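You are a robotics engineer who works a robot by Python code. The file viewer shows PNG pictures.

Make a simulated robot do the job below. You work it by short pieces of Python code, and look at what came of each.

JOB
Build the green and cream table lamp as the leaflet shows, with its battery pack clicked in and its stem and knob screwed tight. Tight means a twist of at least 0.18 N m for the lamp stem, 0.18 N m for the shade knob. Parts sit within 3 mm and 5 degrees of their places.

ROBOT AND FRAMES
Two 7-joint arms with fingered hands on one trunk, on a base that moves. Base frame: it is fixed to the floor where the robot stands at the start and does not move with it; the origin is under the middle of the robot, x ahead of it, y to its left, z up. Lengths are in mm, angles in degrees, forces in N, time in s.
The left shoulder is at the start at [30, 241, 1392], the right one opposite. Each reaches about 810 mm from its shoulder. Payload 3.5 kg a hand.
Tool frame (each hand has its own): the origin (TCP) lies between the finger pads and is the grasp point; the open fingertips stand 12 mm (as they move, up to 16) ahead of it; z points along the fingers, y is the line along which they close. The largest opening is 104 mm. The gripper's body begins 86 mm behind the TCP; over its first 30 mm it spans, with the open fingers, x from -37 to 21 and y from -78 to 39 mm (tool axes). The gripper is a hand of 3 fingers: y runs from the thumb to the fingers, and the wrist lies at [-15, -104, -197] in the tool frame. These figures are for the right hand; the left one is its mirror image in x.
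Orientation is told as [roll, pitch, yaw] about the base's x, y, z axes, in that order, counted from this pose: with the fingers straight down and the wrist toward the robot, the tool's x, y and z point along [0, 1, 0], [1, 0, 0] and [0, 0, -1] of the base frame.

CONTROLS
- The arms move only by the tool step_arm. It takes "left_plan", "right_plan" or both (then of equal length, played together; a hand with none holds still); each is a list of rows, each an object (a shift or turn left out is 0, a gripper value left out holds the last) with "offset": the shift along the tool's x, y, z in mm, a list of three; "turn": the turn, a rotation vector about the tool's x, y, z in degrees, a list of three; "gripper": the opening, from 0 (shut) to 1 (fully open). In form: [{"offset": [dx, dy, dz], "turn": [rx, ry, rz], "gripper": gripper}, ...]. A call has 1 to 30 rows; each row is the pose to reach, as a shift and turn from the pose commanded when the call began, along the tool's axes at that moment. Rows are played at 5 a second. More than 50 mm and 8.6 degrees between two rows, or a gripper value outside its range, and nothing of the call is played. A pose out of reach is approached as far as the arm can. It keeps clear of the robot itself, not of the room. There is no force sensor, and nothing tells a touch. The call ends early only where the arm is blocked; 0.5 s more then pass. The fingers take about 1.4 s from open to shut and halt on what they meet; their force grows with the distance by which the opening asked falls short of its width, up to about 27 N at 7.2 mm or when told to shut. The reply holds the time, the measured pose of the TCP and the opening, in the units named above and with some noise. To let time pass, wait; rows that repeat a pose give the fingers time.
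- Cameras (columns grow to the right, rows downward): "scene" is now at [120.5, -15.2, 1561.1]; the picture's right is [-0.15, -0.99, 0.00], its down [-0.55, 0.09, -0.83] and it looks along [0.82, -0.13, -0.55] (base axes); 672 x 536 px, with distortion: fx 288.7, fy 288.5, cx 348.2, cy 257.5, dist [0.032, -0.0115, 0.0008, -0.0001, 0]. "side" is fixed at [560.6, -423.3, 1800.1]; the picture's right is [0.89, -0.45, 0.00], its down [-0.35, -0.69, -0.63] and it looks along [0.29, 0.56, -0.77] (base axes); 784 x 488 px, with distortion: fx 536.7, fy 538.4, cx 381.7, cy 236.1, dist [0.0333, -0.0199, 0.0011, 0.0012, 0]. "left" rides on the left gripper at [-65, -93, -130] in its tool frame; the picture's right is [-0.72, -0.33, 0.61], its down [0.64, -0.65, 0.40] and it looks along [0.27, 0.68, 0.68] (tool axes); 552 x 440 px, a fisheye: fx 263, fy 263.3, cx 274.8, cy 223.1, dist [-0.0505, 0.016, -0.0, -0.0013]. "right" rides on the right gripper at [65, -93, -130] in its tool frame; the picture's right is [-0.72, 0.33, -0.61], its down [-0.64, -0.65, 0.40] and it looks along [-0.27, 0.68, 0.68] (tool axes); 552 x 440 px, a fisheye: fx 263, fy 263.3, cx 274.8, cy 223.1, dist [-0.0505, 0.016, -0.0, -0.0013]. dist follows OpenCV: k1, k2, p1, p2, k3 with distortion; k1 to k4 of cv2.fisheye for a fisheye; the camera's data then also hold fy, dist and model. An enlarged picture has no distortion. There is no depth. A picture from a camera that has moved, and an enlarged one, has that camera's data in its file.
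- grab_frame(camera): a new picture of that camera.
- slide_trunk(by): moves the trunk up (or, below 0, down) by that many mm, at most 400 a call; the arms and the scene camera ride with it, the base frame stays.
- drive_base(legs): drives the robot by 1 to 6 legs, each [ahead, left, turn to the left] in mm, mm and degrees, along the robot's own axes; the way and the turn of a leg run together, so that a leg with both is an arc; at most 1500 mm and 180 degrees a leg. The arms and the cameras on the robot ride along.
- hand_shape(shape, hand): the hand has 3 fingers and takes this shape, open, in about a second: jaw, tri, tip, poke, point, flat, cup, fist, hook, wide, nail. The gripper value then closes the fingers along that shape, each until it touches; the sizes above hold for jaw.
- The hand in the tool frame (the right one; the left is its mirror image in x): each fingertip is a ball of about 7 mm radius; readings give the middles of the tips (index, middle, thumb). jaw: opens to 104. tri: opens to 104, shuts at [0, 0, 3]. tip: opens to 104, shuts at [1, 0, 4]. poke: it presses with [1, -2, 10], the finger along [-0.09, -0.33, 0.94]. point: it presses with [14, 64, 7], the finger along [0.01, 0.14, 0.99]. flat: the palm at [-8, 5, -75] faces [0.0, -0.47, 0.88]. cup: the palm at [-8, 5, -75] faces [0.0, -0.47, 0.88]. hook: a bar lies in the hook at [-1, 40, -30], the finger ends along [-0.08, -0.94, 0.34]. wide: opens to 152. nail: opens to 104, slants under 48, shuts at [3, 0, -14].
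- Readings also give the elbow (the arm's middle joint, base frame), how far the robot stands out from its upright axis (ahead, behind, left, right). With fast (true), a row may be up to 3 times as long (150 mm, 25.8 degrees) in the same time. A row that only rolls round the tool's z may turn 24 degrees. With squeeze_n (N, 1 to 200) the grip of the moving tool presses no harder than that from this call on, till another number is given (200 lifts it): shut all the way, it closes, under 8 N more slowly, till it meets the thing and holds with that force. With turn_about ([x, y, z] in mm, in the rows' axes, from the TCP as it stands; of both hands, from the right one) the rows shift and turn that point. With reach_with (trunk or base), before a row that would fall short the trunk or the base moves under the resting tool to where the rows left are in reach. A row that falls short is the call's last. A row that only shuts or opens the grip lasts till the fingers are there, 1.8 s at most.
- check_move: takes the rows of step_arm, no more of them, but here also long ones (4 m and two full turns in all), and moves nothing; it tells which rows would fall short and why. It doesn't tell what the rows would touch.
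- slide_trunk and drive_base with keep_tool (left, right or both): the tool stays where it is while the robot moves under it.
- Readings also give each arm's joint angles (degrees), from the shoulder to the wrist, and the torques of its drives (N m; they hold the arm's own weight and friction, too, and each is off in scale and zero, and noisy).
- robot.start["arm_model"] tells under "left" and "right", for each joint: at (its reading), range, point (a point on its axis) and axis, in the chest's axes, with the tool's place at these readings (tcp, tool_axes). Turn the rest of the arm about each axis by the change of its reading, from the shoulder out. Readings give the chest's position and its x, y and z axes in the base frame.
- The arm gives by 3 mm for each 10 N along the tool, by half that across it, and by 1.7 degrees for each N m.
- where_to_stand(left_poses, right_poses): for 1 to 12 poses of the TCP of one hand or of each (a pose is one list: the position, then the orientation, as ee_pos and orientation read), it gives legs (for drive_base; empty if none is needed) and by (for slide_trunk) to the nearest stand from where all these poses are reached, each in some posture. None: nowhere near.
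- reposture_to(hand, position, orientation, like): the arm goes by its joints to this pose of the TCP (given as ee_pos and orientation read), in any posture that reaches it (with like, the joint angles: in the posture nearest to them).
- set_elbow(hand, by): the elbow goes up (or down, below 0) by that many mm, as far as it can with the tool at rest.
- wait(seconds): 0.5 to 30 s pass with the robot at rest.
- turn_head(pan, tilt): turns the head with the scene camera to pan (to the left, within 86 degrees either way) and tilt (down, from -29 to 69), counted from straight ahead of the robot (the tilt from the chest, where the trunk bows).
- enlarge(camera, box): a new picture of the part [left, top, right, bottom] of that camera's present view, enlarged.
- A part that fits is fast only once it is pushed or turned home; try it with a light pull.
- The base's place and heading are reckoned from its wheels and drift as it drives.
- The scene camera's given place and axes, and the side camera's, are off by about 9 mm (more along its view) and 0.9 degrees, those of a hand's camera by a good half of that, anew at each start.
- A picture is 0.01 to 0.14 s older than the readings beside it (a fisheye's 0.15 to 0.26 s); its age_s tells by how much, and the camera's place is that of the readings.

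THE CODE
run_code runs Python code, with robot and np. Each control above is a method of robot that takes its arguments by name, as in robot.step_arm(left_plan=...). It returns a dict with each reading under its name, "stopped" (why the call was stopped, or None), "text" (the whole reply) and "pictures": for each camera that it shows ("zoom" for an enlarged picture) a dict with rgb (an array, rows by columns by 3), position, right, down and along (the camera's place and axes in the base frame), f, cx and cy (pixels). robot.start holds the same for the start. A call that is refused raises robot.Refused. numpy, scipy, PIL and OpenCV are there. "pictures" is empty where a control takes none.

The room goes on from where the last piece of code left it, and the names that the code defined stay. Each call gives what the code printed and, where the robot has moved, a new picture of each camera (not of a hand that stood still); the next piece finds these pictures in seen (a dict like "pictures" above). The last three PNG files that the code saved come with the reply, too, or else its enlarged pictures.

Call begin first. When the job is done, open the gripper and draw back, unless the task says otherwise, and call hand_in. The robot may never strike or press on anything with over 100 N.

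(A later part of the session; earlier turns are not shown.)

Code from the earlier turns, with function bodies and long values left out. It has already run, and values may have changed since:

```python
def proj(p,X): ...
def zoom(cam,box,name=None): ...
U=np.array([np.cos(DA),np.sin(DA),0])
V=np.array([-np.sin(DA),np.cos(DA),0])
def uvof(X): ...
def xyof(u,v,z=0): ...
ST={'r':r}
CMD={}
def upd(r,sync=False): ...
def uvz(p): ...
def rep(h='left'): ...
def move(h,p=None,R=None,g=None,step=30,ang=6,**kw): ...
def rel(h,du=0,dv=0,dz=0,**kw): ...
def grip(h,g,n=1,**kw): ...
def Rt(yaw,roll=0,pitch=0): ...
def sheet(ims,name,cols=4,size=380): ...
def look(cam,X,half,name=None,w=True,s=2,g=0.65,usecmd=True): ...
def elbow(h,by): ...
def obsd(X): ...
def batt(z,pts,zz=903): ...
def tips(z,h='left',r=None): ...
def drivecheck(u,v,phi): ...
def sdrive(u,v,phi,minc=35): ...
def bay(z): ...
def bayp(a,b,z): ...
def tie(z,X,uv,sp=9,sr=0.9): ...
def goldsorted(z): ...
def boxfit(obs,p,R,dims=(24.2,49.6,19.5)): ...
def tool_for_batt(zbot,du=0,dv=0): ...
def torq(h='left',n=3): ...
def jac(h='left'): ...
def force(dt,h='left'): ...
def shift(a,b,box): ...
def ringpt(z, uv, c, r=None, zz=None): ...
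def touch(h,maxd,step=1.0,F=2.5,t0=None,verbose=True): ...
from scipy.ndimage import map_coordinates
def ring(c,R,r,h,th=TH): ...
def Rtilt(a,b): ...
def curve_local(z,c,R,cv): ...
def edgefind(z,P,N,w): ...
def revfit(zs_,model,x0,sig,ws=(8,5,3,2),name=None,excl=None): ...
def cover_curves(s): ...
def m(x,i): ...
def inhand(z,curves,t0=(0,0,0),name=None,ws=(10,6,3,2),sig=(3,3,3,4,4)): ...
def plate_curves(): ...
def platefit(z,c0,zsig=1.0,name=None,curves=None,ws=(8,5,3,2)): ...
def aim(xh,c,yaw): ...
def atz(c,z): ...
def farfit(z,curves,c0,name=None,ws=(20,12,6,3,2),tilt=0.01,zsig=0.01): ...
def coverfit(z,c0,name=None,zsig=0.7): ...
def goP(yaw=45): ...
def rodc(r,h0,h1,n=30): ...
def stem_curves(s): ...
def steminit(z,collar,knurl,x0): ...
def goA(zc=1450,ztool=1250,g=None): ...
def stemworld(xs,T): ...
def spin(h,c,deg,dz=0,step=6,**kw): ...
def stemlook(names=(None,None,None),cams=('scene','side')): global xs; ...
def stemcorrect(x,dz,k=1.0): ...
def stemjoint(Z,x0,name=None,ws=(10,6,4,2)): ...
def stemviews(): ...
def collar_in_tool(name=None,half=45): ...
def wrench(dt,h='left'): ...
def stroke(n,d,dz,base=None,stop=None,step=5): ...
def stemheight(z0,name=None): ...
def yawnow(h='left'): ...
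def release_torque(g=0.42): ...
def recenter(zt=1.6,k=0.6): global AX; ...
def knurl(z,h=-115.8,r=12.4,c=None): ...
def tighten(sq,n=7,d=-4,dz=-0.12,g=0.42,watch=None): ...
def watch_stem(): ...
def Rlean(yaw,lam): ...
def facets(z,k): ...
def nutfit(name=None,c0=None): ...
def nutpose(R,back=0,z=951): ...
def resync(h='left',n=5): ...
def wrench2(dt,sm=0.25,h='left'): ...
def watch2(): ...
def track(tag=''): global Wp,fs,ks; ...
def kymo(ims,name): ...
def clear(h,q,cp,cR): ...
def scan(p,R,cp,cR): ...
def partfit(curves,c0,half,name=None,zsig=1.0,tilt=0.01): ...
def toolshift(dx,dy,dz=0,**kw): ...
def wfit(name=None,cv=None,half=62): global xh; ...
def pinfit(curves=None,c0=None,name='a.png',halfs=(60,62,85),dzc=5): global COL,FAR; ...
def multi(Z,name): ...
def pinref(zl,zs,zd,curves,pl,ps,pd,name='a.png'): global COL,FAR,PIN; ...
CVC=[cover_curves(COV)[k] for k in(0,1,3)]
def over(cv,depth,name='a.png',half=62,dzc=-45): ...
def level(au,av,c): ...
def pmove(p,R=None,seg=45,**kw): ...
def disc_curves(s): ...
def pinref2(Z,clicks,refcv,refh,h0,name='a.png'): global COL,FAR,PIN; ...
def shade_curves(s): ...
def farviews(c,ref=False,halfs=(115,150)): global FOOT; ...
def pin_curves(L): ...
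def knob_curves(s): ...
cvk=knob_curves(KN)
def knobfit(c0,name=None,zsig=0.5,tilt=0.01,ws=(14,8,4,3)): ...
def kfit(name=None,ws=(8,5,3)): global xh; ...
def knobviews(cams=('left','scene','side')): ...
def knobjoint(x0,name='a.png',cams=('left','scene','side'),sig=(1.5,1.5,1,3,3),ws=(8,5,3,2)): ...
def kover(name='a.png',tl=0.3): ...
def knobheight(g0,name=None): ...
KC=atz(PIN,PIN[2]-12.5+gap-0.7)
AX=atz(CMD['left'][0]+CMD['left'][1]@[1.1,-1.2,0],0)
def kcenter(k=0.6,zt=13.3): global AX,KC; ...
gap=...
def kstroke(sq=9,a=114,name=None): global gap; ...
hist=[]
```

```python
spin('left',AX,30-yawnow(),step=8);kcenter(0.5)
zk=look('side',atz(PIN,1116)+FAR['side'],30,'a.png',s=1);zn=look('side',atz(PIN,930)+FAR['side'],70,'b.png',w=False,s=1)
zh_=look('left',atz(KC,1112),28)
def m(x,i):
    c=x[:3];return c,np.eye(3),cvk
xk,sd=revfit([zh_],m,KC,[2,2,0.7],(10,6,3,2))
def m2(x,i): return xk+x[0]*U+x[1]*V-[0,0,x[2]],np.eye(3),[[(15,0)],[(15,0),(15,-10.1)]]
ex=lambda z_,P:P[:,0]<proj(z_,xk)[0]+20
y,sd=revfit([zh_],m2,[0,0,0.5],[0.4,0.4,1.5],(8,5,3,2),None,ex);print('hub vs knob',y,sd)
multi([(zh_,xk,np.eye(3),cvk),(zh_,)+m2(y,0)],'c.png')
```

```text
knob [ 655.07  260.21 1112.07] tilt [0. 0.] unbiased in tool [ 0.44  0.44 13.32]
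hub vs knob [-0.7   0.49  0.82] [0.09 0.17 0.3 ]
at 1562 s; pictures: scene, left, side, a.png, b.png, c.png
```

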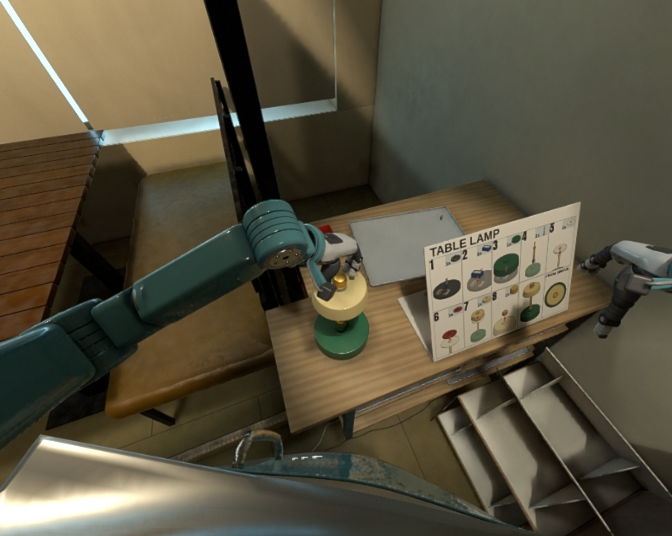

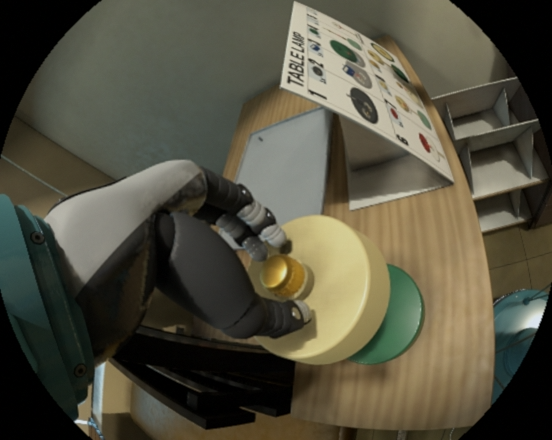

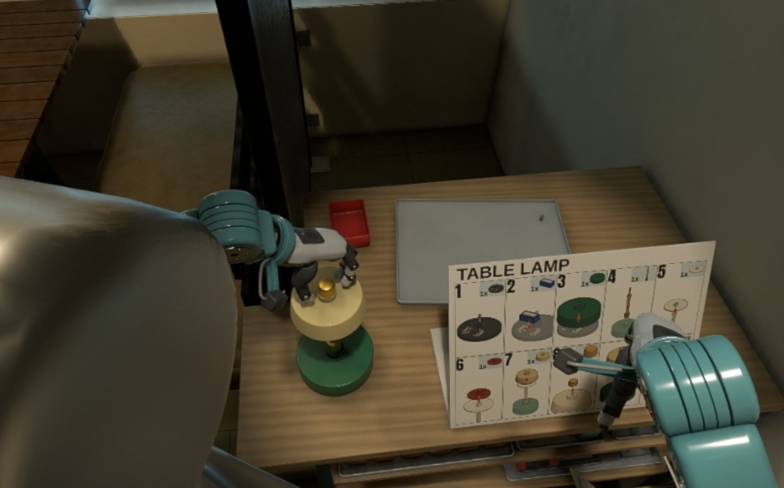

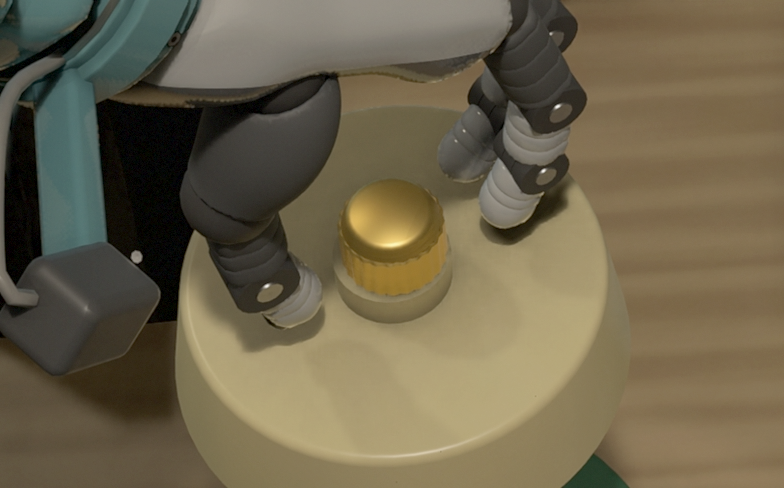

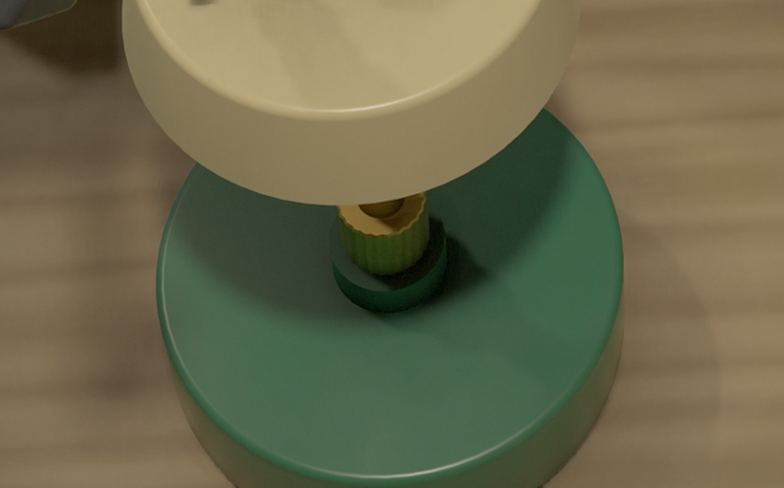

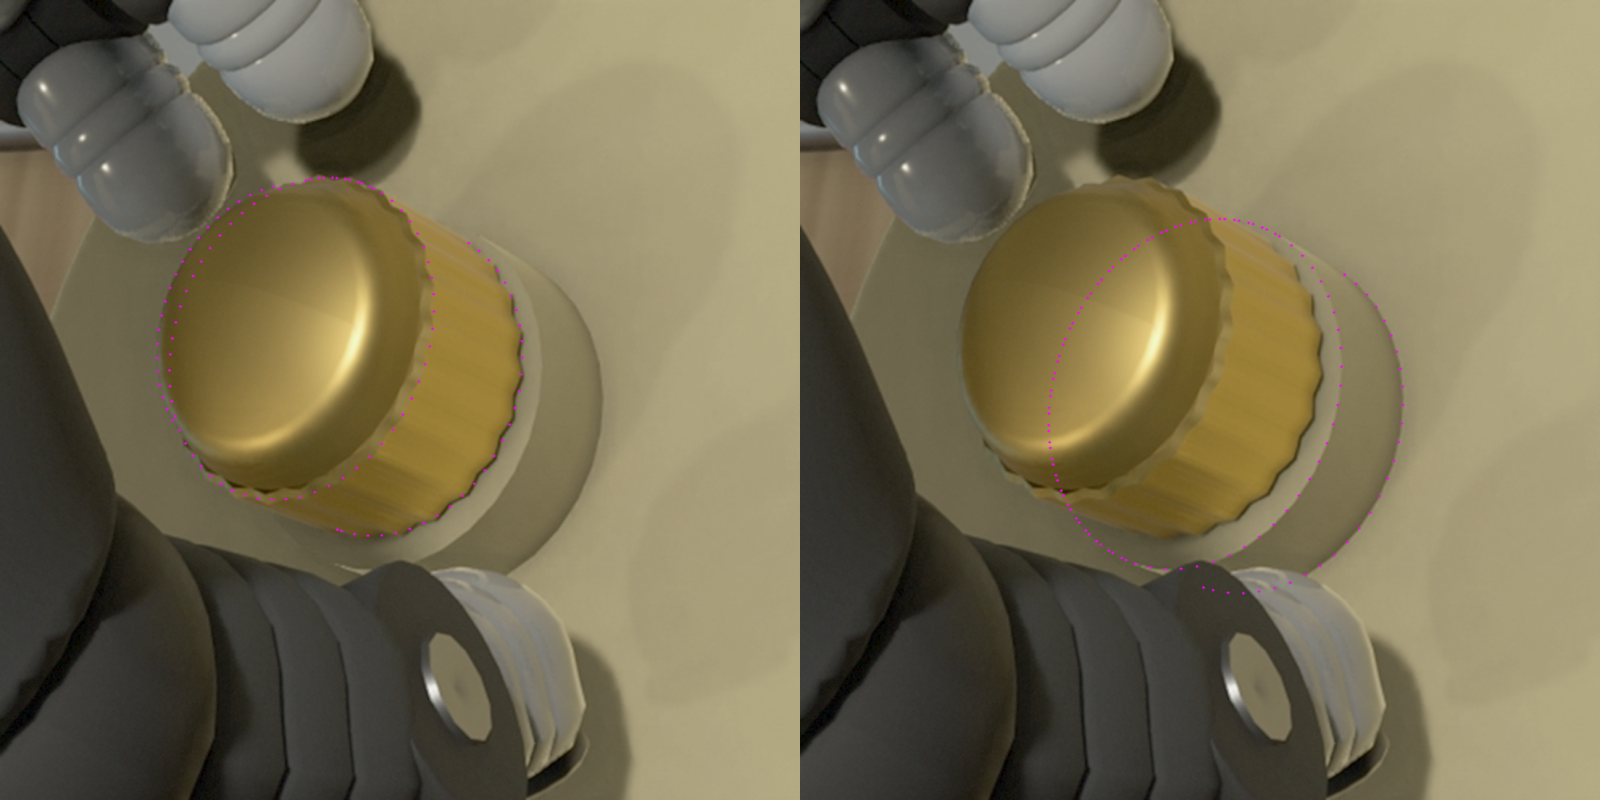

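```python
from scipy.ndimage import gaussian_filter1d as gf
def flutes(z,c,r,hs,span=55,ns=range(20,34),ch=lambda im:im[...,0]-im[...,2]):
    az=np.arctan2(*(z['position']-c)[1::-1]);th=az+np.radians(np.arange(-span,span,0.25));g=ch(z['rgb'].astype(float))
    prof=np.mean([map_coordinates(g,proj(z,ring(c,np.eye(3),r,h,th)).T[::-1],order=3) for h in hs],0)
    prof=(prof-gf(prof,30))*np.hanning(len(th));return {n:(prof*np.exp(1j*n*th)).sum() for n in ns}
xs_,sd=revfit([zk],lambda x,i:(x,np.eye(3),cvk),atz(PIN,1111.5)+FAR['side'],[2,2,0.01],(8,5,3,2));print(uvz(xs_))
for hs in ([-0.4,0,0.4],[12.7,13.1,13.5],list(np.arange(2,11,1.))):
    A=flutes(zk,xs_,13.2,hs);print({n:round(abs(a)) for n,a in A.items()})
def watch3():
    zk=look('side',atz(PIN,1116)+FAR['side'],30,w=False);zn=look('side',atz(PIN,930)+FAR['side'],70,w=False)
    k=farfit(zn,CVC,atz(PIN,936.59)+FAR['side'],ws=(12,6,3,2))[:3]
    return dict(zk=zk,zn=zn,k=k,knob=flutes(zk,xs_,13.2,[-0.4,0,0.4]),stem=flutes(zn,atz(k,960)+xyof(-0.2,1.0),12.4,[-0.5,0,0.5],ch=lambda im:im.sum(2))[26],cover=facets(zn,k)[64])
W=watch3();print(abs(W['stem']),abs(W['cover']),uvz(W['k']))
```

```text
[ 639.71  267.06 1111.5 ]
{20: 427, 21: 662, 22: 866, 23: 988, 24: 996, 25: 890, 26: 700, 27: 477, 28: 274, 29: 128, 30: 54, 31: 36, 32: 30, 33: 29}
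{20: 367, 21: 477, 22: 536, 23: 522, 24: 429, 25: 277, 26: 102, 27: 59, 28: 165, 29: 207, 30: 192, 31: 141, 32: 81, 33: 35}
{20: 73, 21: 51, 22: 12, 23: 58, 24: 117, 25: 161, 26: 178, 27: 167, 28: 135, 29: 93, 30: 57, 31: 32, 32: 19, 33: 9}
649.7347051549466 0.05349730990975693 [638.45 265.05 936.59]
at 1562 s; pictures: 2703_zoom.png, 2705_zoom.png
```

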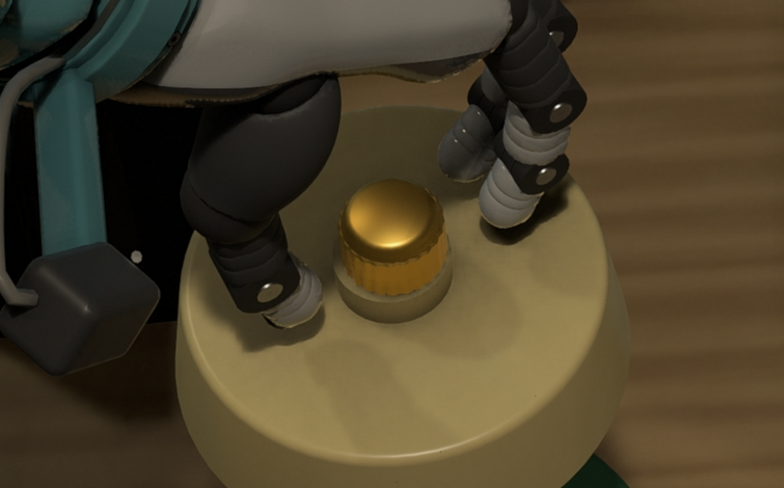

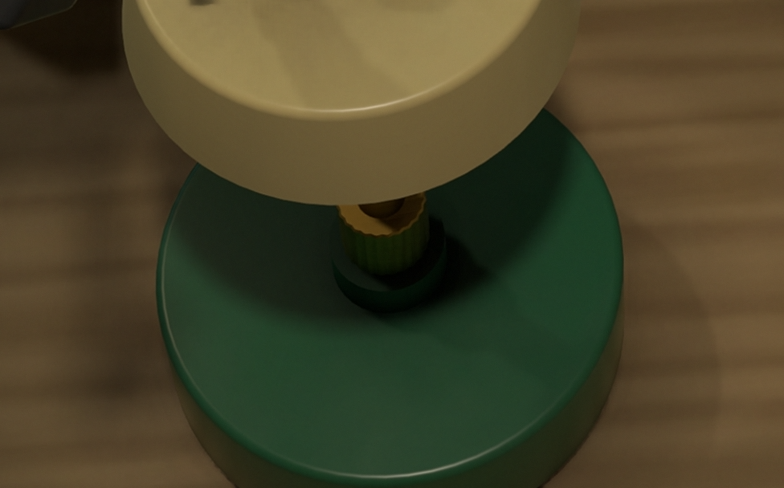

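```python
def baseline(n=12,d=-4):
    global KB
    spin('left',AX,8,step=4);spin('left',AX,-8,step=2);B=[]
    for i in range(n):
        r=spin('left',AX,d,step=2);B.append((np.array(r['left_joint torques']),torq(n=2),np.array(r['left_joint angles'])))
    spin('left',AX,-d*n+8,step=6);spin('left',AX,-8,step=2)
    ii=np.arange(n);Bs=np.array([b[1] for b in B]);Bf=np.array([np.polyval(np.polyfit(ii,Bs[:,j],2),ii) for j in range(7)]).T
    print('resid',(Bs-Bf).std(0).round(3));KB=(Bf,[b[2] for b in B])
TRK=dict(knob=0.,stem=0.,cover=0.)
def ktrack():
    global W
    W2=watch3();dk=np.degrees(np.angle(W2['knob'][24]/W['knob'][24]))/24;dk-=15*(dk>5);TRK['knob']+=dk
    TRK['stem']+=np.degrees(np.angle(W2['stem']/W['stem']))/26;TRK['cover']+=np.degrees(np.angle(W2['cover']/W['cover']))/64;W=W2
    return f"knob {TRK['knob']:.1f} ({abs(W['knob'][24]):.0f}) stem {TRK['stem']:.1f} cover {TRK['cover']:.1f} base {uvof(W['k']).round(2)}"
def ktight(sq,n=12,d=-4,dz=-0.03,press=0.0,stop=0.4):
    Bf,Q=KB;grip('left',0.0,2,squeeze_n=sq);upd(robot.wait(seconds=0.5));print('shut',ktrack(),ST['r']['left_opening'],ST['r']['left_fingertips']);out=[];ims=[]
    for i in range(n):
        r=spin('left',AX,d,dz=dz-(press/3 if i<3 else 0),step=2);t2=torq(n=2);w=wrench(t2-Bf[i]);out.append(w);s=ktrack();ims.append(W['zk']['rgb'])
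        print(i,w,'dt7',round((t2-Bf[i])[6],3),s,ST['r']['left_opening'],'dq',abs(np.array(r['left_joint angles'])-Q[i]).max().round(1))
        if abs(w[3])>stop or np.hypot(*w[:2])>4.5 or ST['r']['left_opening']<9: break
    print(ST['r']['left_fingertips']);t1=torq(n=2);grip('left',0.42,1);t2=torq(n=2);print('release',wrench(t1-t2),ktrack())
    sheet([(255*(i/255.)**0.65).astype(np.uint8)[100:400,200:600] for i in ims],'a.png',cols=4,size=400)
    rel('left',dz=press);spin('left',AX,-d*len(out)+8,step=6);spin('left',AX,-8,step=2)
print('axis7',uvz(jac()[3:,6]).round(2))
baseline();kcenter(0.4);ktight(14)
```

```text
axis7 [-0.52 -0.3   0.8 ]
resid [0.08 0.14 0.03 0.04 0.01 0.01 0.01]
knob [ 655.    259.96 1111.75] tilt [0. 0.] unbiased in tool [-0.55  0.85 12.51]
shut knob -0.4 (969) stem 0.3 cover 0.4 base [638.43 265.04] 19.0 [[-8.6, 16.2, 4.2], [9.7, 16.3, 3.2], [-0.5, -18.7, 3.2]]
0 [ 0.5   0.   -0.4   0.04] dt7 -0.029 knob -3.6 (981) stem 0.1 cover 0.5 base [638.46 265.03] 17.3 dq 1.1
1 [-0.4  -2.1  -0.3   0.02] dt7 -0.069 knob -7.3 (893) stem 0.4 cover 0.5 base [638.44 265.03] 16.8 dq 1.0
2 [-0.1  -0.7  -0.3   0.04] dt7 -0.045 knob -11.3 (1007) stem 0.0 cover 0.5 base [638.44 265.04] 16.8 dq 1.0
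3 [ 0.3   0.3  -0.1   0.06] dt7 -0.03 knob -15.1 (966) stem 0.0 cover 0.6 base [638.44 265.05] 16.4 dq 1.1
4 [ 0.1  -0.2  -0.3   0.08] dt7 -0.056 knob -19.1 (997) stem -0.1 cover 0.6 base [638.45 265.05] 16.4 dq 1.1
5 [0.3  0.   0.   0.05] dt7 -0.046 knob -22.8 (1048) stem 0.1 cover 0.5 base [638.43 265.06] 16.4 dq 1.0
6 [-2.3   0.6  -0.1   0.07] dt7 0.004 knob -25.7 (993) stem -0.1 cover 0.7 base [638.47 265.02] 16.3 dq 0.7
7 [ 0.4  -0.2  -0.4   0.02] dt7 -0.025 knob -31.6 (1016) stem 0.2 cover 0.5 base [638.45 265.03] 16.7 dq 0.5
8 [ 1.4   2.2  -0.1   0.12] dt7 0.01 knob -35.2 (993) stem 0.6 cover 0.4 base [638.44 265.02] 16.7 dq 0.6
9 [ 0.5   0.2  -0.2   0.07] dt7 -0.039 knob -39.2 (861) stem 0.2 cover 0.4 base [638.44 265.04] 17.6 dq 0.4
10 [ 0.1  -0.1  -2.7   0.05] dt7 -0.018 knob -42.8 (837) stem 0.4 cover 0.4 base [638.43 265.03] 17.6 dq 0.3
11 [ 1.1   1.6  -3.    0.07] dt7 0.038 knob -47.5 (807) stem 0.2 cover 0.2 base [638.44 265.03] 18.2 dq 0.5
[[-8.7, 15.7, 4.3], [9.0, 14.9, 3.1], [-0.5, -18.7, 3.2]]
release [ 1.    1.2  -3.2   0.07] knob -46.9 (1020) stem 0.1 cover 0.4 base [638.39 265.05]
at 1620 s; pictures: scene, side, a.png
```

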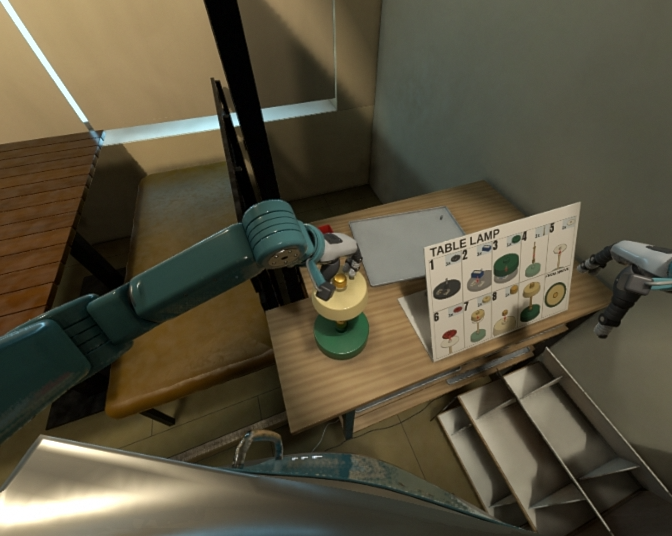

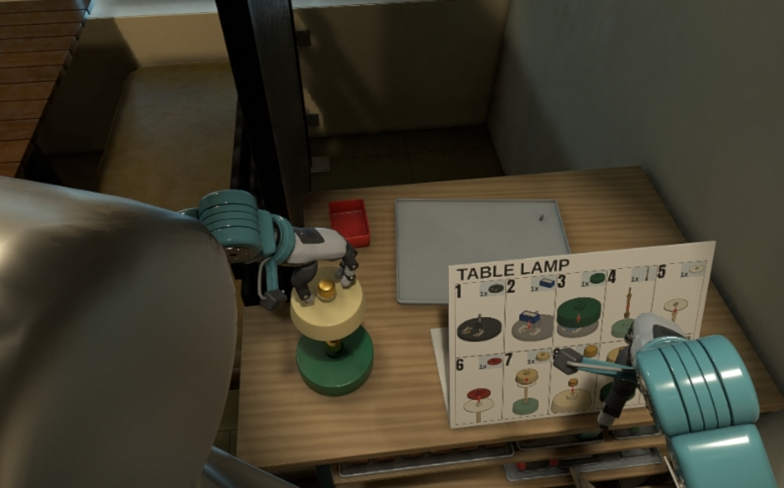

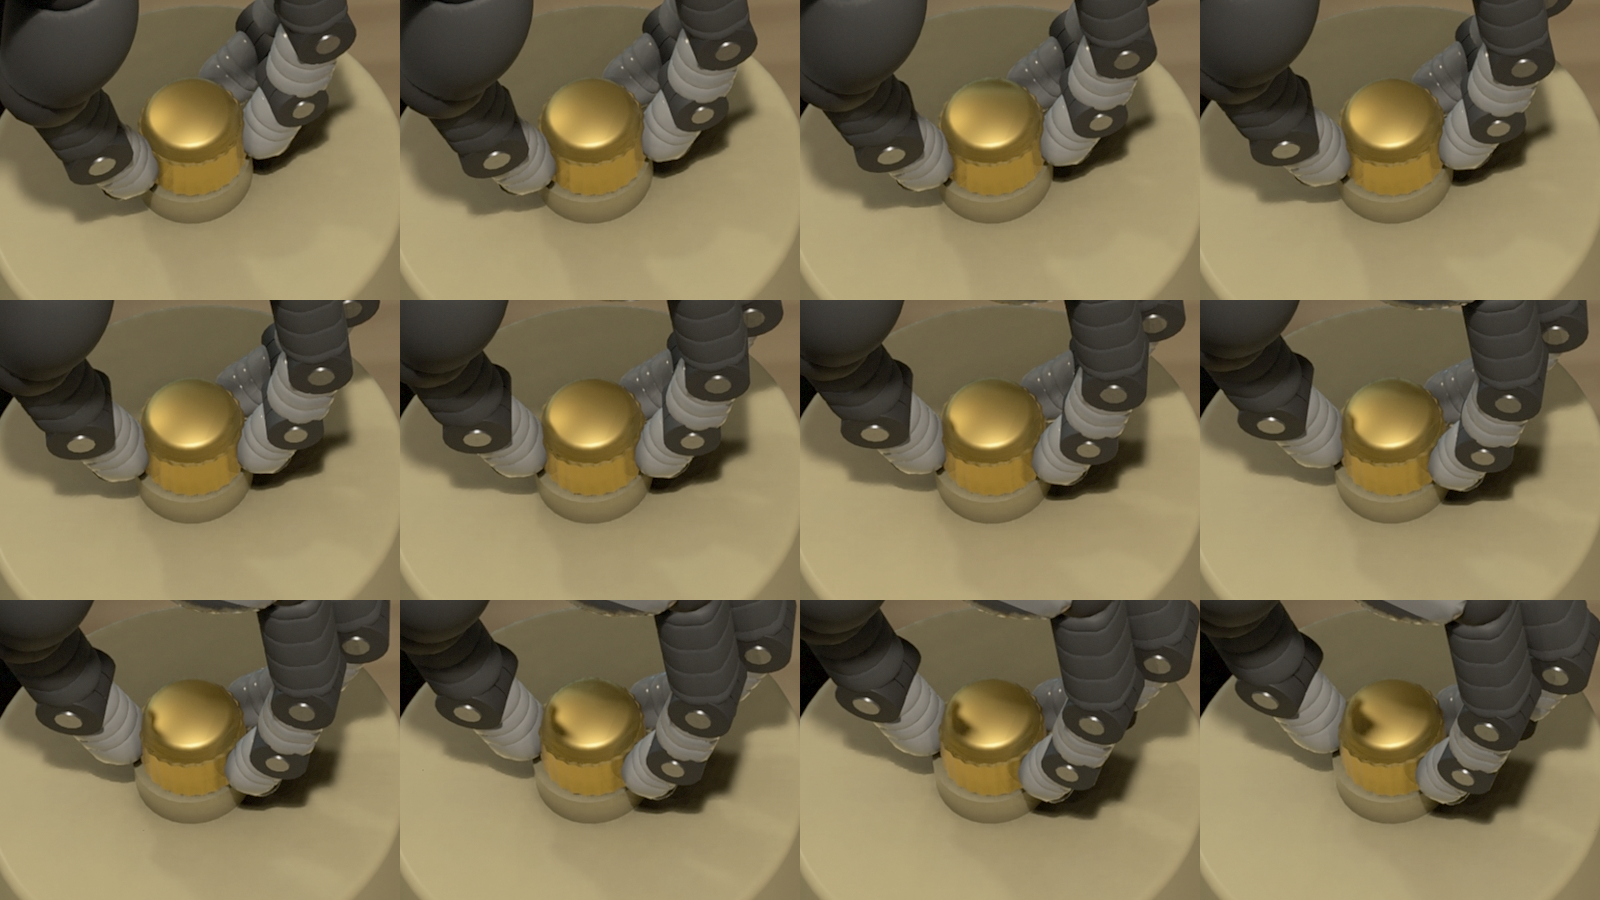

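```python
import io,contextlib
for k in range(6):
    k0_=TRK['knob'];buf=io.StringIO()
    with contextlib.redirect_stdout(buf):
        kcenter(0.4);ktight(14)
    turned=TRK['knob']-k0_;print('run',k,'turned',round(turned,1),buf.getvalue().splitlines()[0],buf.getvalue().splitlines()[-3])
    if turned>-41: print(buf.getvalue());break
rep()
```

```text
run 0 turned -33.1 knob [ 654.57  259.61 1111.39] tilt [-0.  0.] unbiased in tool [-0.13 -0.15 12.43] 11 [-0.    0.3  -2.3   0.15] dt7 -0.082 knob -80.4 (972) stem -0.3 cover 0.2 base [638.41 265.05] 17.3 dq 1.0
knob [ 654.57  259.61 1111.39] tilt [-0.  0.] unbiased in tool [-0.13 -0.15 12.43]
shut knob -46.7 (983) stem 0.3 cover 0.1 base [638.42 265.02] 18.8 [[-9.4, 15.7, 4.9], [9.0, 16.5, 3.4], [2.0, -19.5, 2.6]]
0 [ 0.3  -0.3  -1.    0.03] dt7 -0.009 knob -46.7 (988) stem 0.2 cover 0.3 base [638.41 265.04] 17.6 dq 2.0
1 [-0.1  -0.2  -0.4   0.06] dt7 -0.044 knob -47.2 (991) stem 0.3 cover 0.4 base [638.42 265.02] 18.3 dq 2.0
2 [ 0.   -0.4  -2.4   0.09] dt7 -0.05 knob -48.8 (977) stem -0.1 cover 0.2 base [638.43 265.03] 18.3 dq 2.0
3 [-0.   -1.2  -0.3   0.09] dt7 -0.095 knob -55.0 (990) stem 0.3 cover 0.6 base [638.43 265.02] 17.4 dq 2.1
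4 [-1.2  -2.4  -2.    0.09] dt7 -0.106 knob -57.2 (991) stem 0.3 cover 0.3 base [638.41 265.05] 16.9 dq 2.1
5 [-0.4  -0.8  -0.9   0.11] dt7 -0.086 knob -59.5 (1034) stem 0.2 cover 0.4 base [638.43 265.03] 16.9 dq 2.0
6 [-0.1  -0.5  -0.1   0.18] dt7 -0.116 knob -63.7 (943) stem 0.2 cover 0.4 base [638.41 265.04] 16.6 dq 1.1
7 [-0.1  -0.1  -0.6   0.13] dt7 -0.095 knob -65.9 (907) stem 0.1 cover 0.3 base [638.43 265.04] 16.9 dq 1.2
8 [ 0.   -0.4  -2.7   0.12] dt7 -0.085 knob -69.6 (930) stem 0.3 cover 0.5 base [638.42 265.05] 17.2 dq 1.1
9 [-0.4  -0.4  -0.4   0.15] dt7 -0.114 knob -73.0 (958) stem 0.1 cover 0.2 base [638.42 265.04] 17.3 dq 1.1
10 [ 0.6   1.3  -2.1   0.21] dt7 -0.063 knob -77.0 (971) stem -0.1 cover 0.6 base [638.41 265.02] 17.3 dq 1.1
11 [-0.    0.3  -2.3   0.15] dt7 -0.082 knob -80.4 (972) stem -0.3 cover 0.2 base [638.41 265.05] 17.3 dq 1.0
[[-8.9, 16.2, 3.9], [10.0, 17.0, 3.7], [1.5, -18.4, 2.9]]
release [-0.    0.   -2.3   0.15] knob -79.9 (984) stem -0.5 cover 0.3 base [638.43 265.01]

[1650.5] left uvz [ 655.2  261.2 1124.8] ori [-0.1 -0.1 30.2] open 43.6 d(cmd) [ 2.1  0.6 -0.4] q [ 38  30 -53 116  30 -79  32] elb [ 290.  218. 1242.] clr [192. 150. 280. 151.] zc 1449.3  ["left joints allow a turn about the tool's z of: [200.0, -60.0]"]
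at 1651 s; pictures: scene, side, a.png
```

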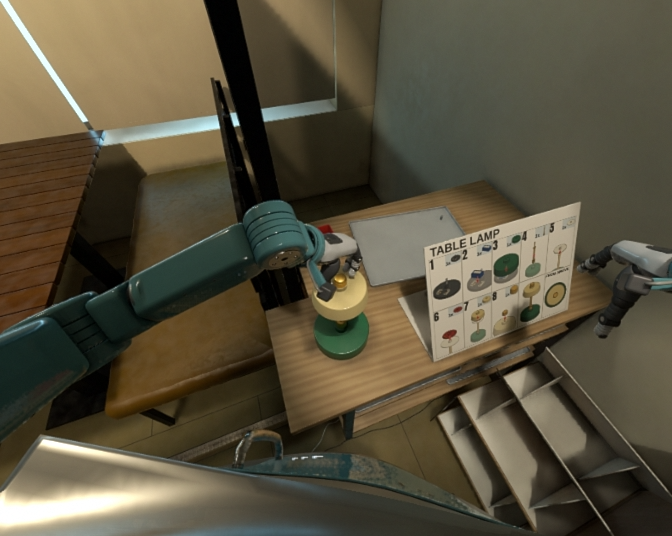

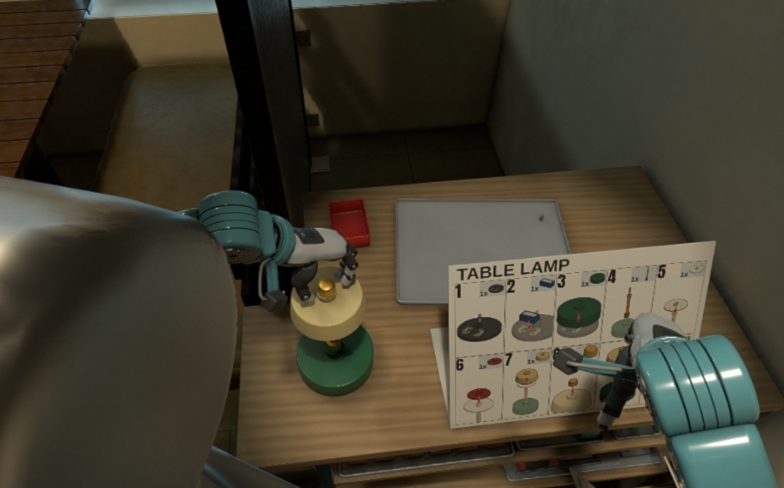

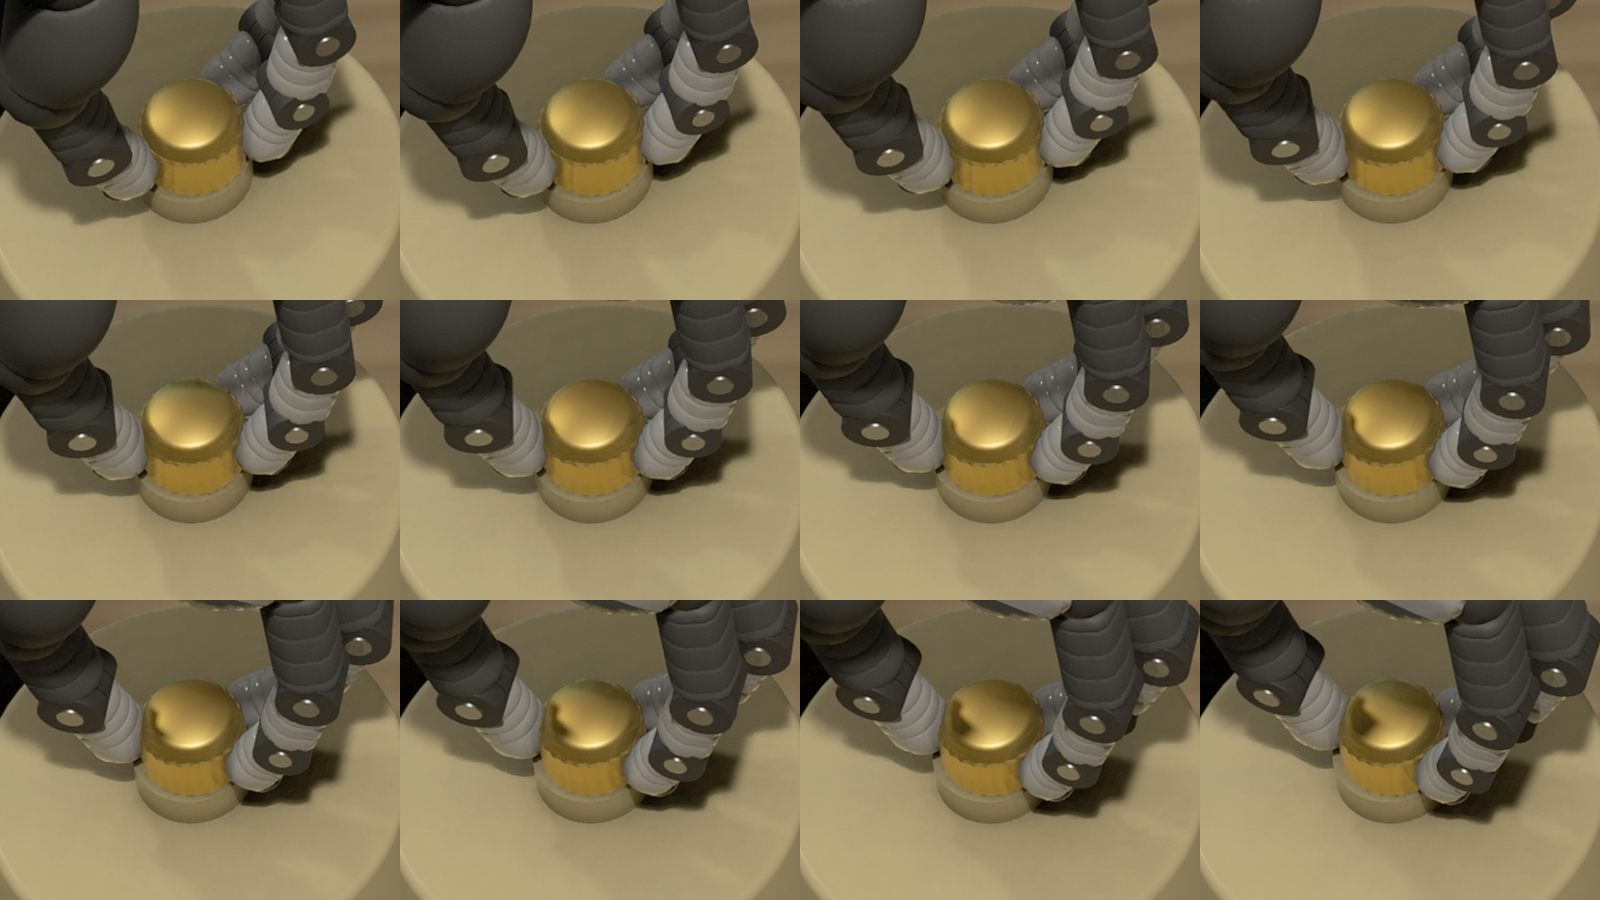

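```python
kcenter(0.5,13.0);kcenter(0.4,13.0);ktight(20,press=0.6);rep()
```

```text
knob [ 654.59  260.39 1111.81] tilt [ 0. -0.] unbiased in tool [ 0.19 -0.36 13.34]
knob [ 655.47  261.03 1111.72] tilt [-0. -0.] unbiased in tool [ 0.49 -0.06 13.62]
shut knob -80.6 (1031) stem -0.7 cover -0.0 base [638.4  265.02] 15.8 [[-8.9, 14.5, 4.9], [9.2, 14.4, 3.9], [-1.6, -19.5, 2.6]]
0 [ 2.7  -0.5  -0.1   0.09] dt7 -0.149 knob -81.0 (1005) stem -0.3 cover 0.2 base [638.42 265.01] 15.7 dq 2.9
1 [2.5  1.7  0.1  0.11] dt7 -0.059 knob -81.0 (984) stem -0.5 cover 0.7 base [638.38 265.02] 15.8 dq 2.9
2 [ 4.2   1.   -0.    0.09] dt7 -0.115 knob -81.5 (996) stem -0.5 cover 0.2 base [638.37 265.01] 15.8 dq 2.9
3 [3.1  1.9  0.3  0.16] dt7 -0.095 knob -82.1 (961) stem -0.7 cover 0.3 base [638.38 264.98] 15.8 dq 3.0
4 [ 2.2  2.4 -0.2  0.2] dt7 -0.081 knob -83.2 (979) stem -0.7 cover 0.1 base [638.37 264.98] 15.6 dq 3.0
5 [5.1 2.9 0.  0.2] dt7 -0.111 knob -86.9 (729) stem -1.4 cover -0.2 base [638.42 264.79] 15.0 dq 3.0
[[-9.7, 15.1, 4.8], [9.4, 14.1, 3.7], [-1.7, -17.8, 2.8]]
release [5.3 2.8 0.1 0.2] knob -85.9 (718) stem -1.2 cover -0.3 base [638.52 264.62]
[1671.6] left uvz [ 653.6  259.5 1125. ] ori [-0.3  0.1 30.1] open 44.0 d(cmd) [ 1.  -1.1  0.4] q [ 38  30 -52 116  30 -79  32] elb [ 290.  219. 1241.] clr [191. 151. 279. 151.] zc 1448.5  ["left joints allow a turn about the tool's z of: [200.0, -70.0]"]
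at 1672 s; pictures: scene, side, a.png
```

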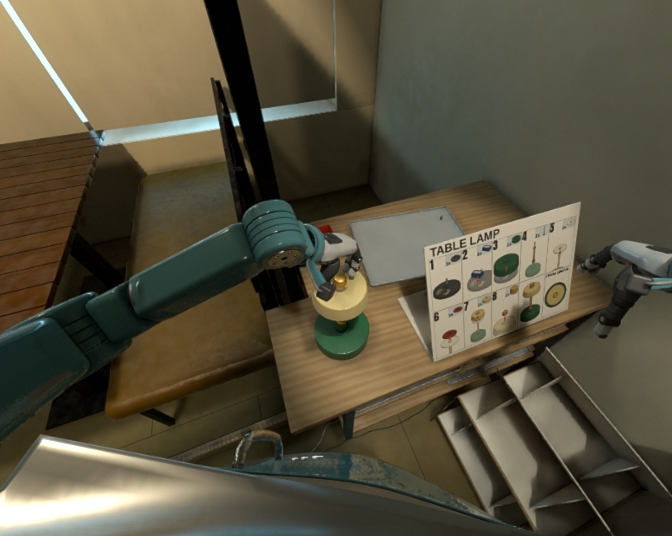

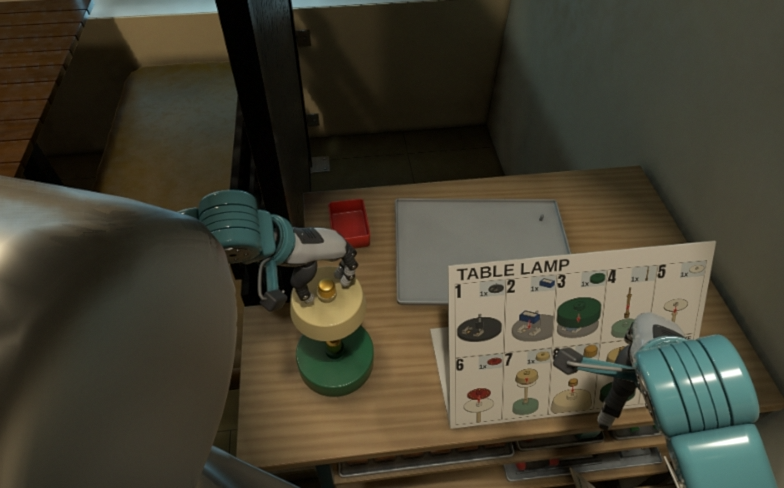

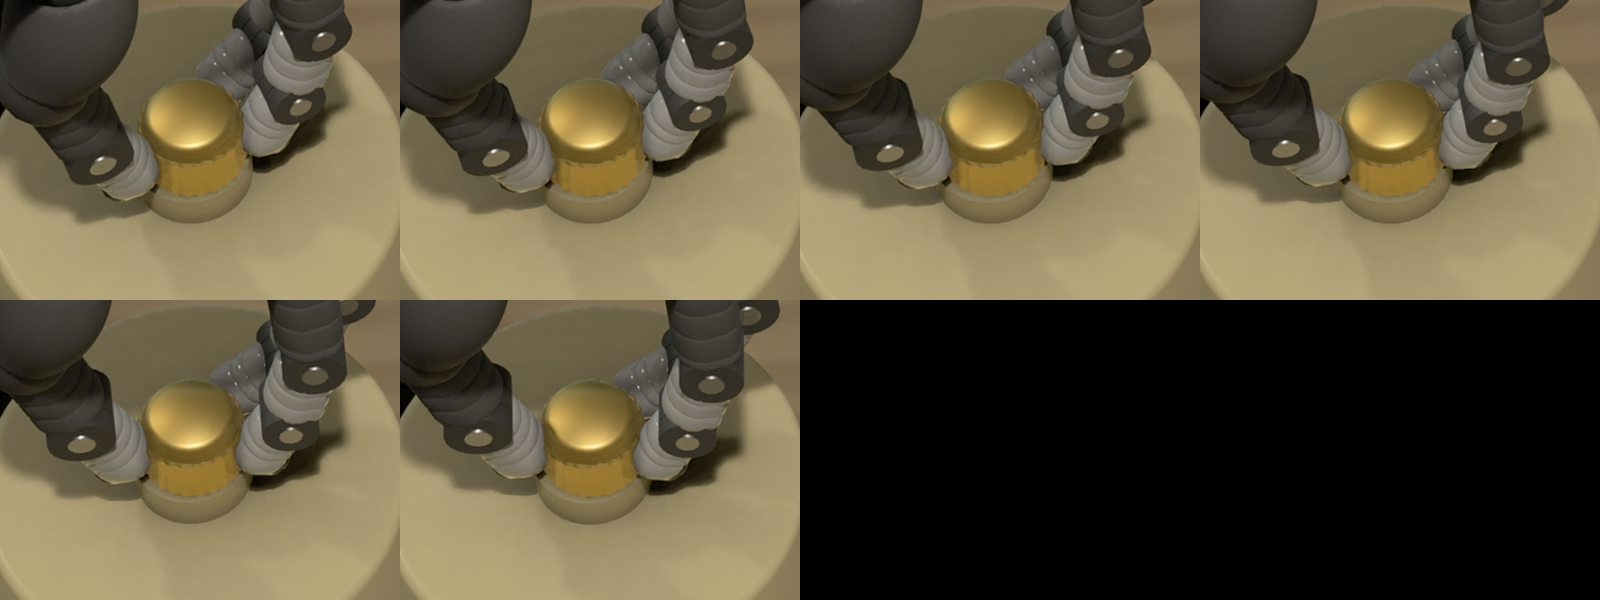

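```python
import inspect
print(AX, uvof(AX[:2]) if True else None, CMD['left'], TRK.keys())
```

```text
[702.63   9.4    0.  ] [652.6  260.58] (array([ 702.63,    9.4 , 1124.65]), array([[-0.16,  0.99,  0.  ],
       [ 0.99,  0.16,  0.  ],
       [-0.  , -0.  , -1.  ]])) dict_keys(['knob', 'stem', 'cover'])
at 1672 s; pictures: none, as the robot has not moved
```

```python
print(ST['r']['text'])
print(ktrack())
from PIL import Image
Image.fromarray(W['zk']['rgb']).save('a.png')
g=robot.grab_frame(camera='left'); Image.fromarray(g['pictures']['left']['rgb']).save('b.png')
g=robot.grab_frame(camera='side'); Image.fromarray(g['pictures']['side']['rgb']).save('c.png')
```

```text
clock: 1671.6
left_ee_pos: [703.2, 8.0, 1125.0]
left_orientation: [-0.3, 0.1, 9.1]
left_opening: 44.0
left_shape: tri
left_fingertips: [[-9.7, 29.0, 3.7], [9.7, 28.4, 3.6], [0.0, -30.3, 3.3]]
left_joint angles: [37.8, 29.6, -52.4, 115.9, 30.5, -79.2, 31.9]
left_joint torques: [10.42, 0.61, 4.33, 3.36, -0.22, 0.62, 0.05]
left_elbow: [349.3, 100.2, 1241.3]
right_ee_pos: [938.2, -322.5, 1204.0]
right_orientation: [0.1, 0.1, 28.7]
right_opening: 103.8
right_shape: jaw
right_fingertips: [[6.1, 58.3, 2.9], [-10.8, 59.0, 3.8], [-0.2, -59.0, 2.0]]
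right_joint angles: [14.0, 49.5, -5.9, 132.4, 36.1, -96.7, 42.1]
right_joint torques: [6.83, 5.84, 4.46, 2.15, -0.4, 0.45, 0.05]
right_elbow: [786.1, -622.3, 1262.7]
left joints allow a turn about the tool's z of: [200.0, -70.0]
trunk travel left (down, up): [-543.0, 211.0]
robot x, y, heading: [418.8, -313.3, 38.6]
stands out: [491.0, 240.0, 442.0, 545.0]
chest position: [423.1, -313.7, 1448.5]
chest axes: [[0.7798, 0.6259, -0.0131], [-0.6259, 0.7799, 0.0], [0.0102, 0.0082, 0.9999]]
head pan, tilt: [10.0, 49.9]
knob -85.9 (739) stem -1.2 cover -0.3 base [638.54 264.61]
at 1672 s; pictures: a.png, b.png, c.png
```

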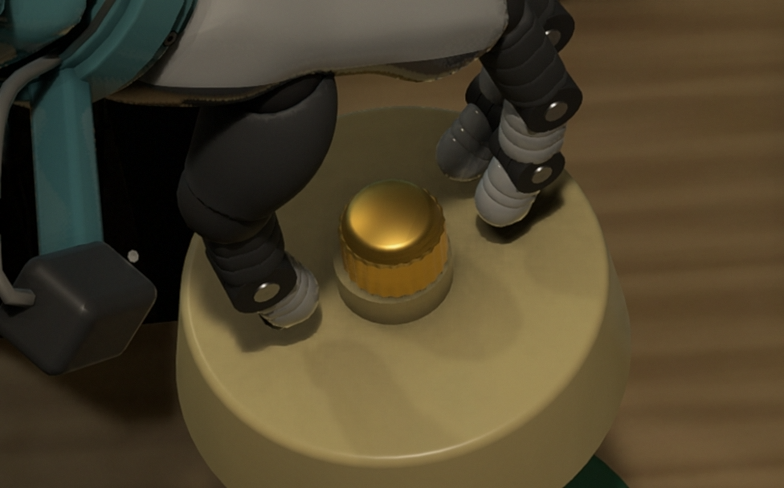

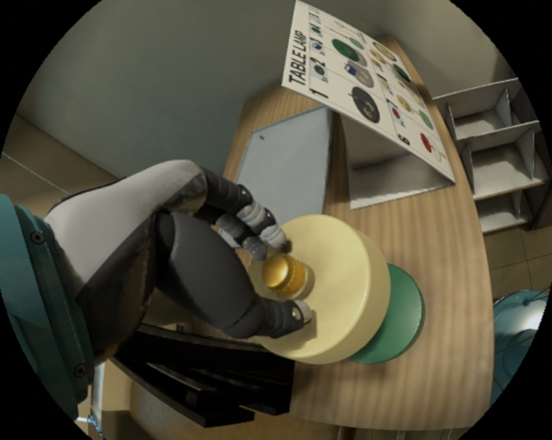

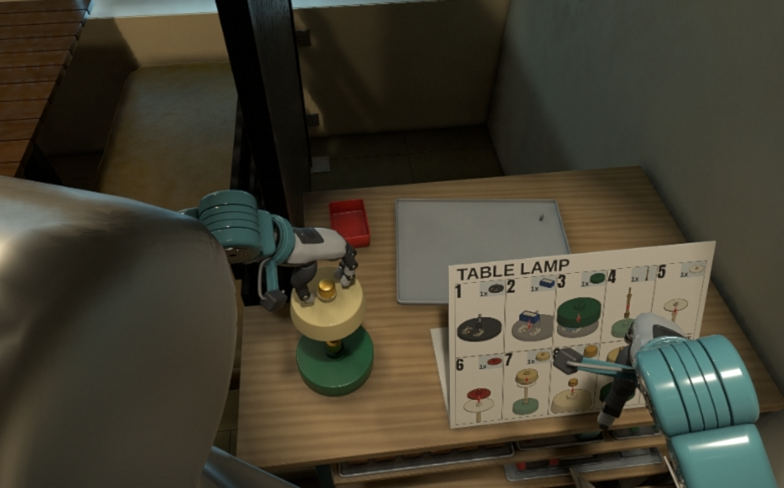

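```python
z=zoom('side',[490,185,590,250]); Image.fromarray(z['rgb']).save('b.png')
AX=AX+xyof(0.8,0.4,0); move('left',atz(AX,CMD['left'][0][2]))
t=kcenter(k=0.0)
baseline()
t=kcenter(k=0.0); print(uvof(AX[:2]),ktrack())
```

```text
knob [ 655.61  260.54 1111.66] tilt [-0. -0.] unbiased in tool [ 0.56  0.93 13.02]
resid [0.04 0.13 0.03 0.04 0.01 0.01 0.01]
knob [ 655.28  260.46 1111.5 ] tilt [-0. -0.] unbiased in tool [-0.03  0.36 12.89]
[653.4  260.98] knob -85.9 (712) stem -1.3 cover -0.6 base [638.54 264.61]
at 1701 s; pictures: scene, side, b.png
```

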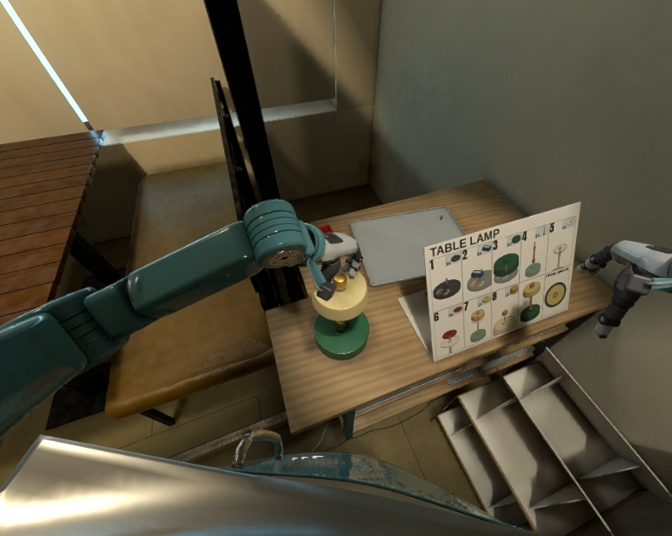

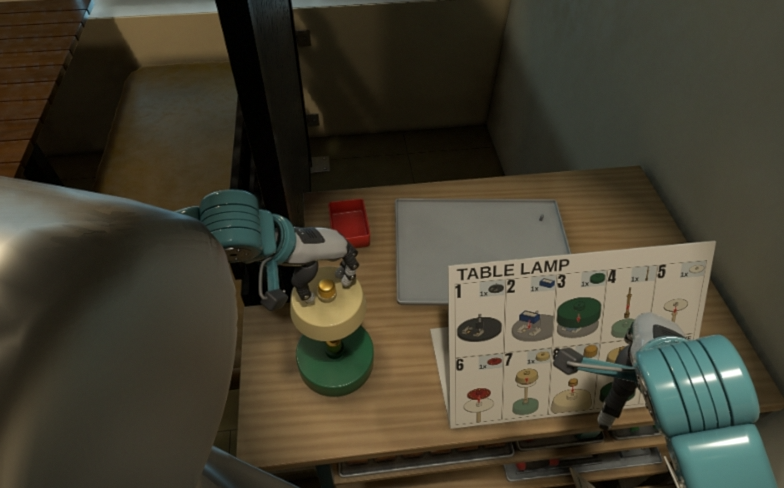

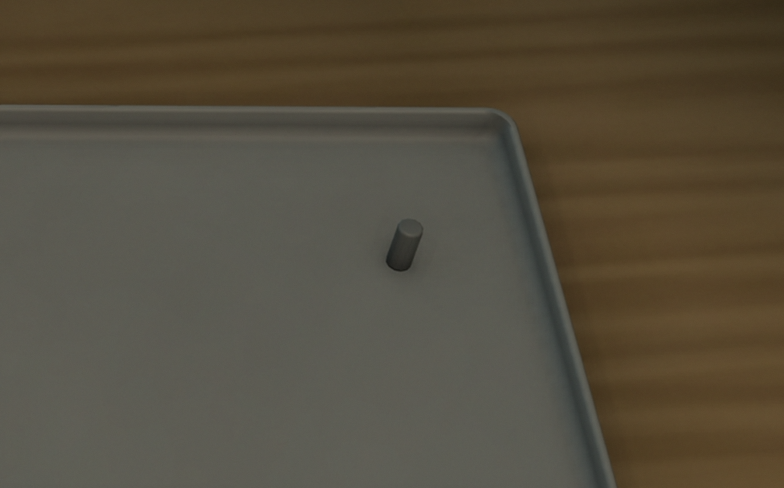

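```python
def ktight2(sq,n=12,d=-4,dz=-0.03,press=0.0,stop=0.33,kf=0.08):
    global AX
    Bf,Q=KB;grip('left',0.0,2,squeeze_n=sq);upd(robot.wait(seconds=0.5));print('shut',ktrack(),ST['r']['left_opening'],ST['r']['left_fingertips']);out=[];ims=[];z0=CMD['left'][0][2]
    for i in range(n):
        r=spin('left',AX,d,dz=dz-(press/3 if i<3 else 0),step=2);t2=torq(n=2);w=wrench(t2-Bf[i]);out.append(w);s=ktrack();ims.append(W['zk']['rgb'])
        print(i,w,'dt7',round((t2-Bf[i])[6],3),s,ST['r']['left_opening'],'dq',abs(np.array(r['left_joint angles'])-Q[i]).max().round(1))
        if abs(w[3])>stop or np.hypot(*w[:2])>6 or ST['r']['left_opening']<9 or abs(TRK['cover'])>6: break
        if np.hypot(*w[:2])>2.0:
            AX=AX+xyof(kf*w[0],kf*w[1],0);CMD['left']=(atz(AX,CMD['left'][0][2]),CMD['left'][1])
    print(ST['r']['left_fingertips']);t1=torq(n=2);grip('left',0.42,1);t2=torq(n=2);print('release',wrench(t1-t2),ktrack(),'AX',uvof(AX[:2]))
    sheet([(255*(i/255.)**0.65).astype(np.uint8)[100:400,200:600] for i in ims],'a.png',cols=4,size=400)
    move('left',atz(AX,z0));spin('left',AX,-d*len(out)+8,step=6);spin('left',AX,-8,step=2)
```

```text
at 1701 s; pictures: none, as the robot has not moved
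```

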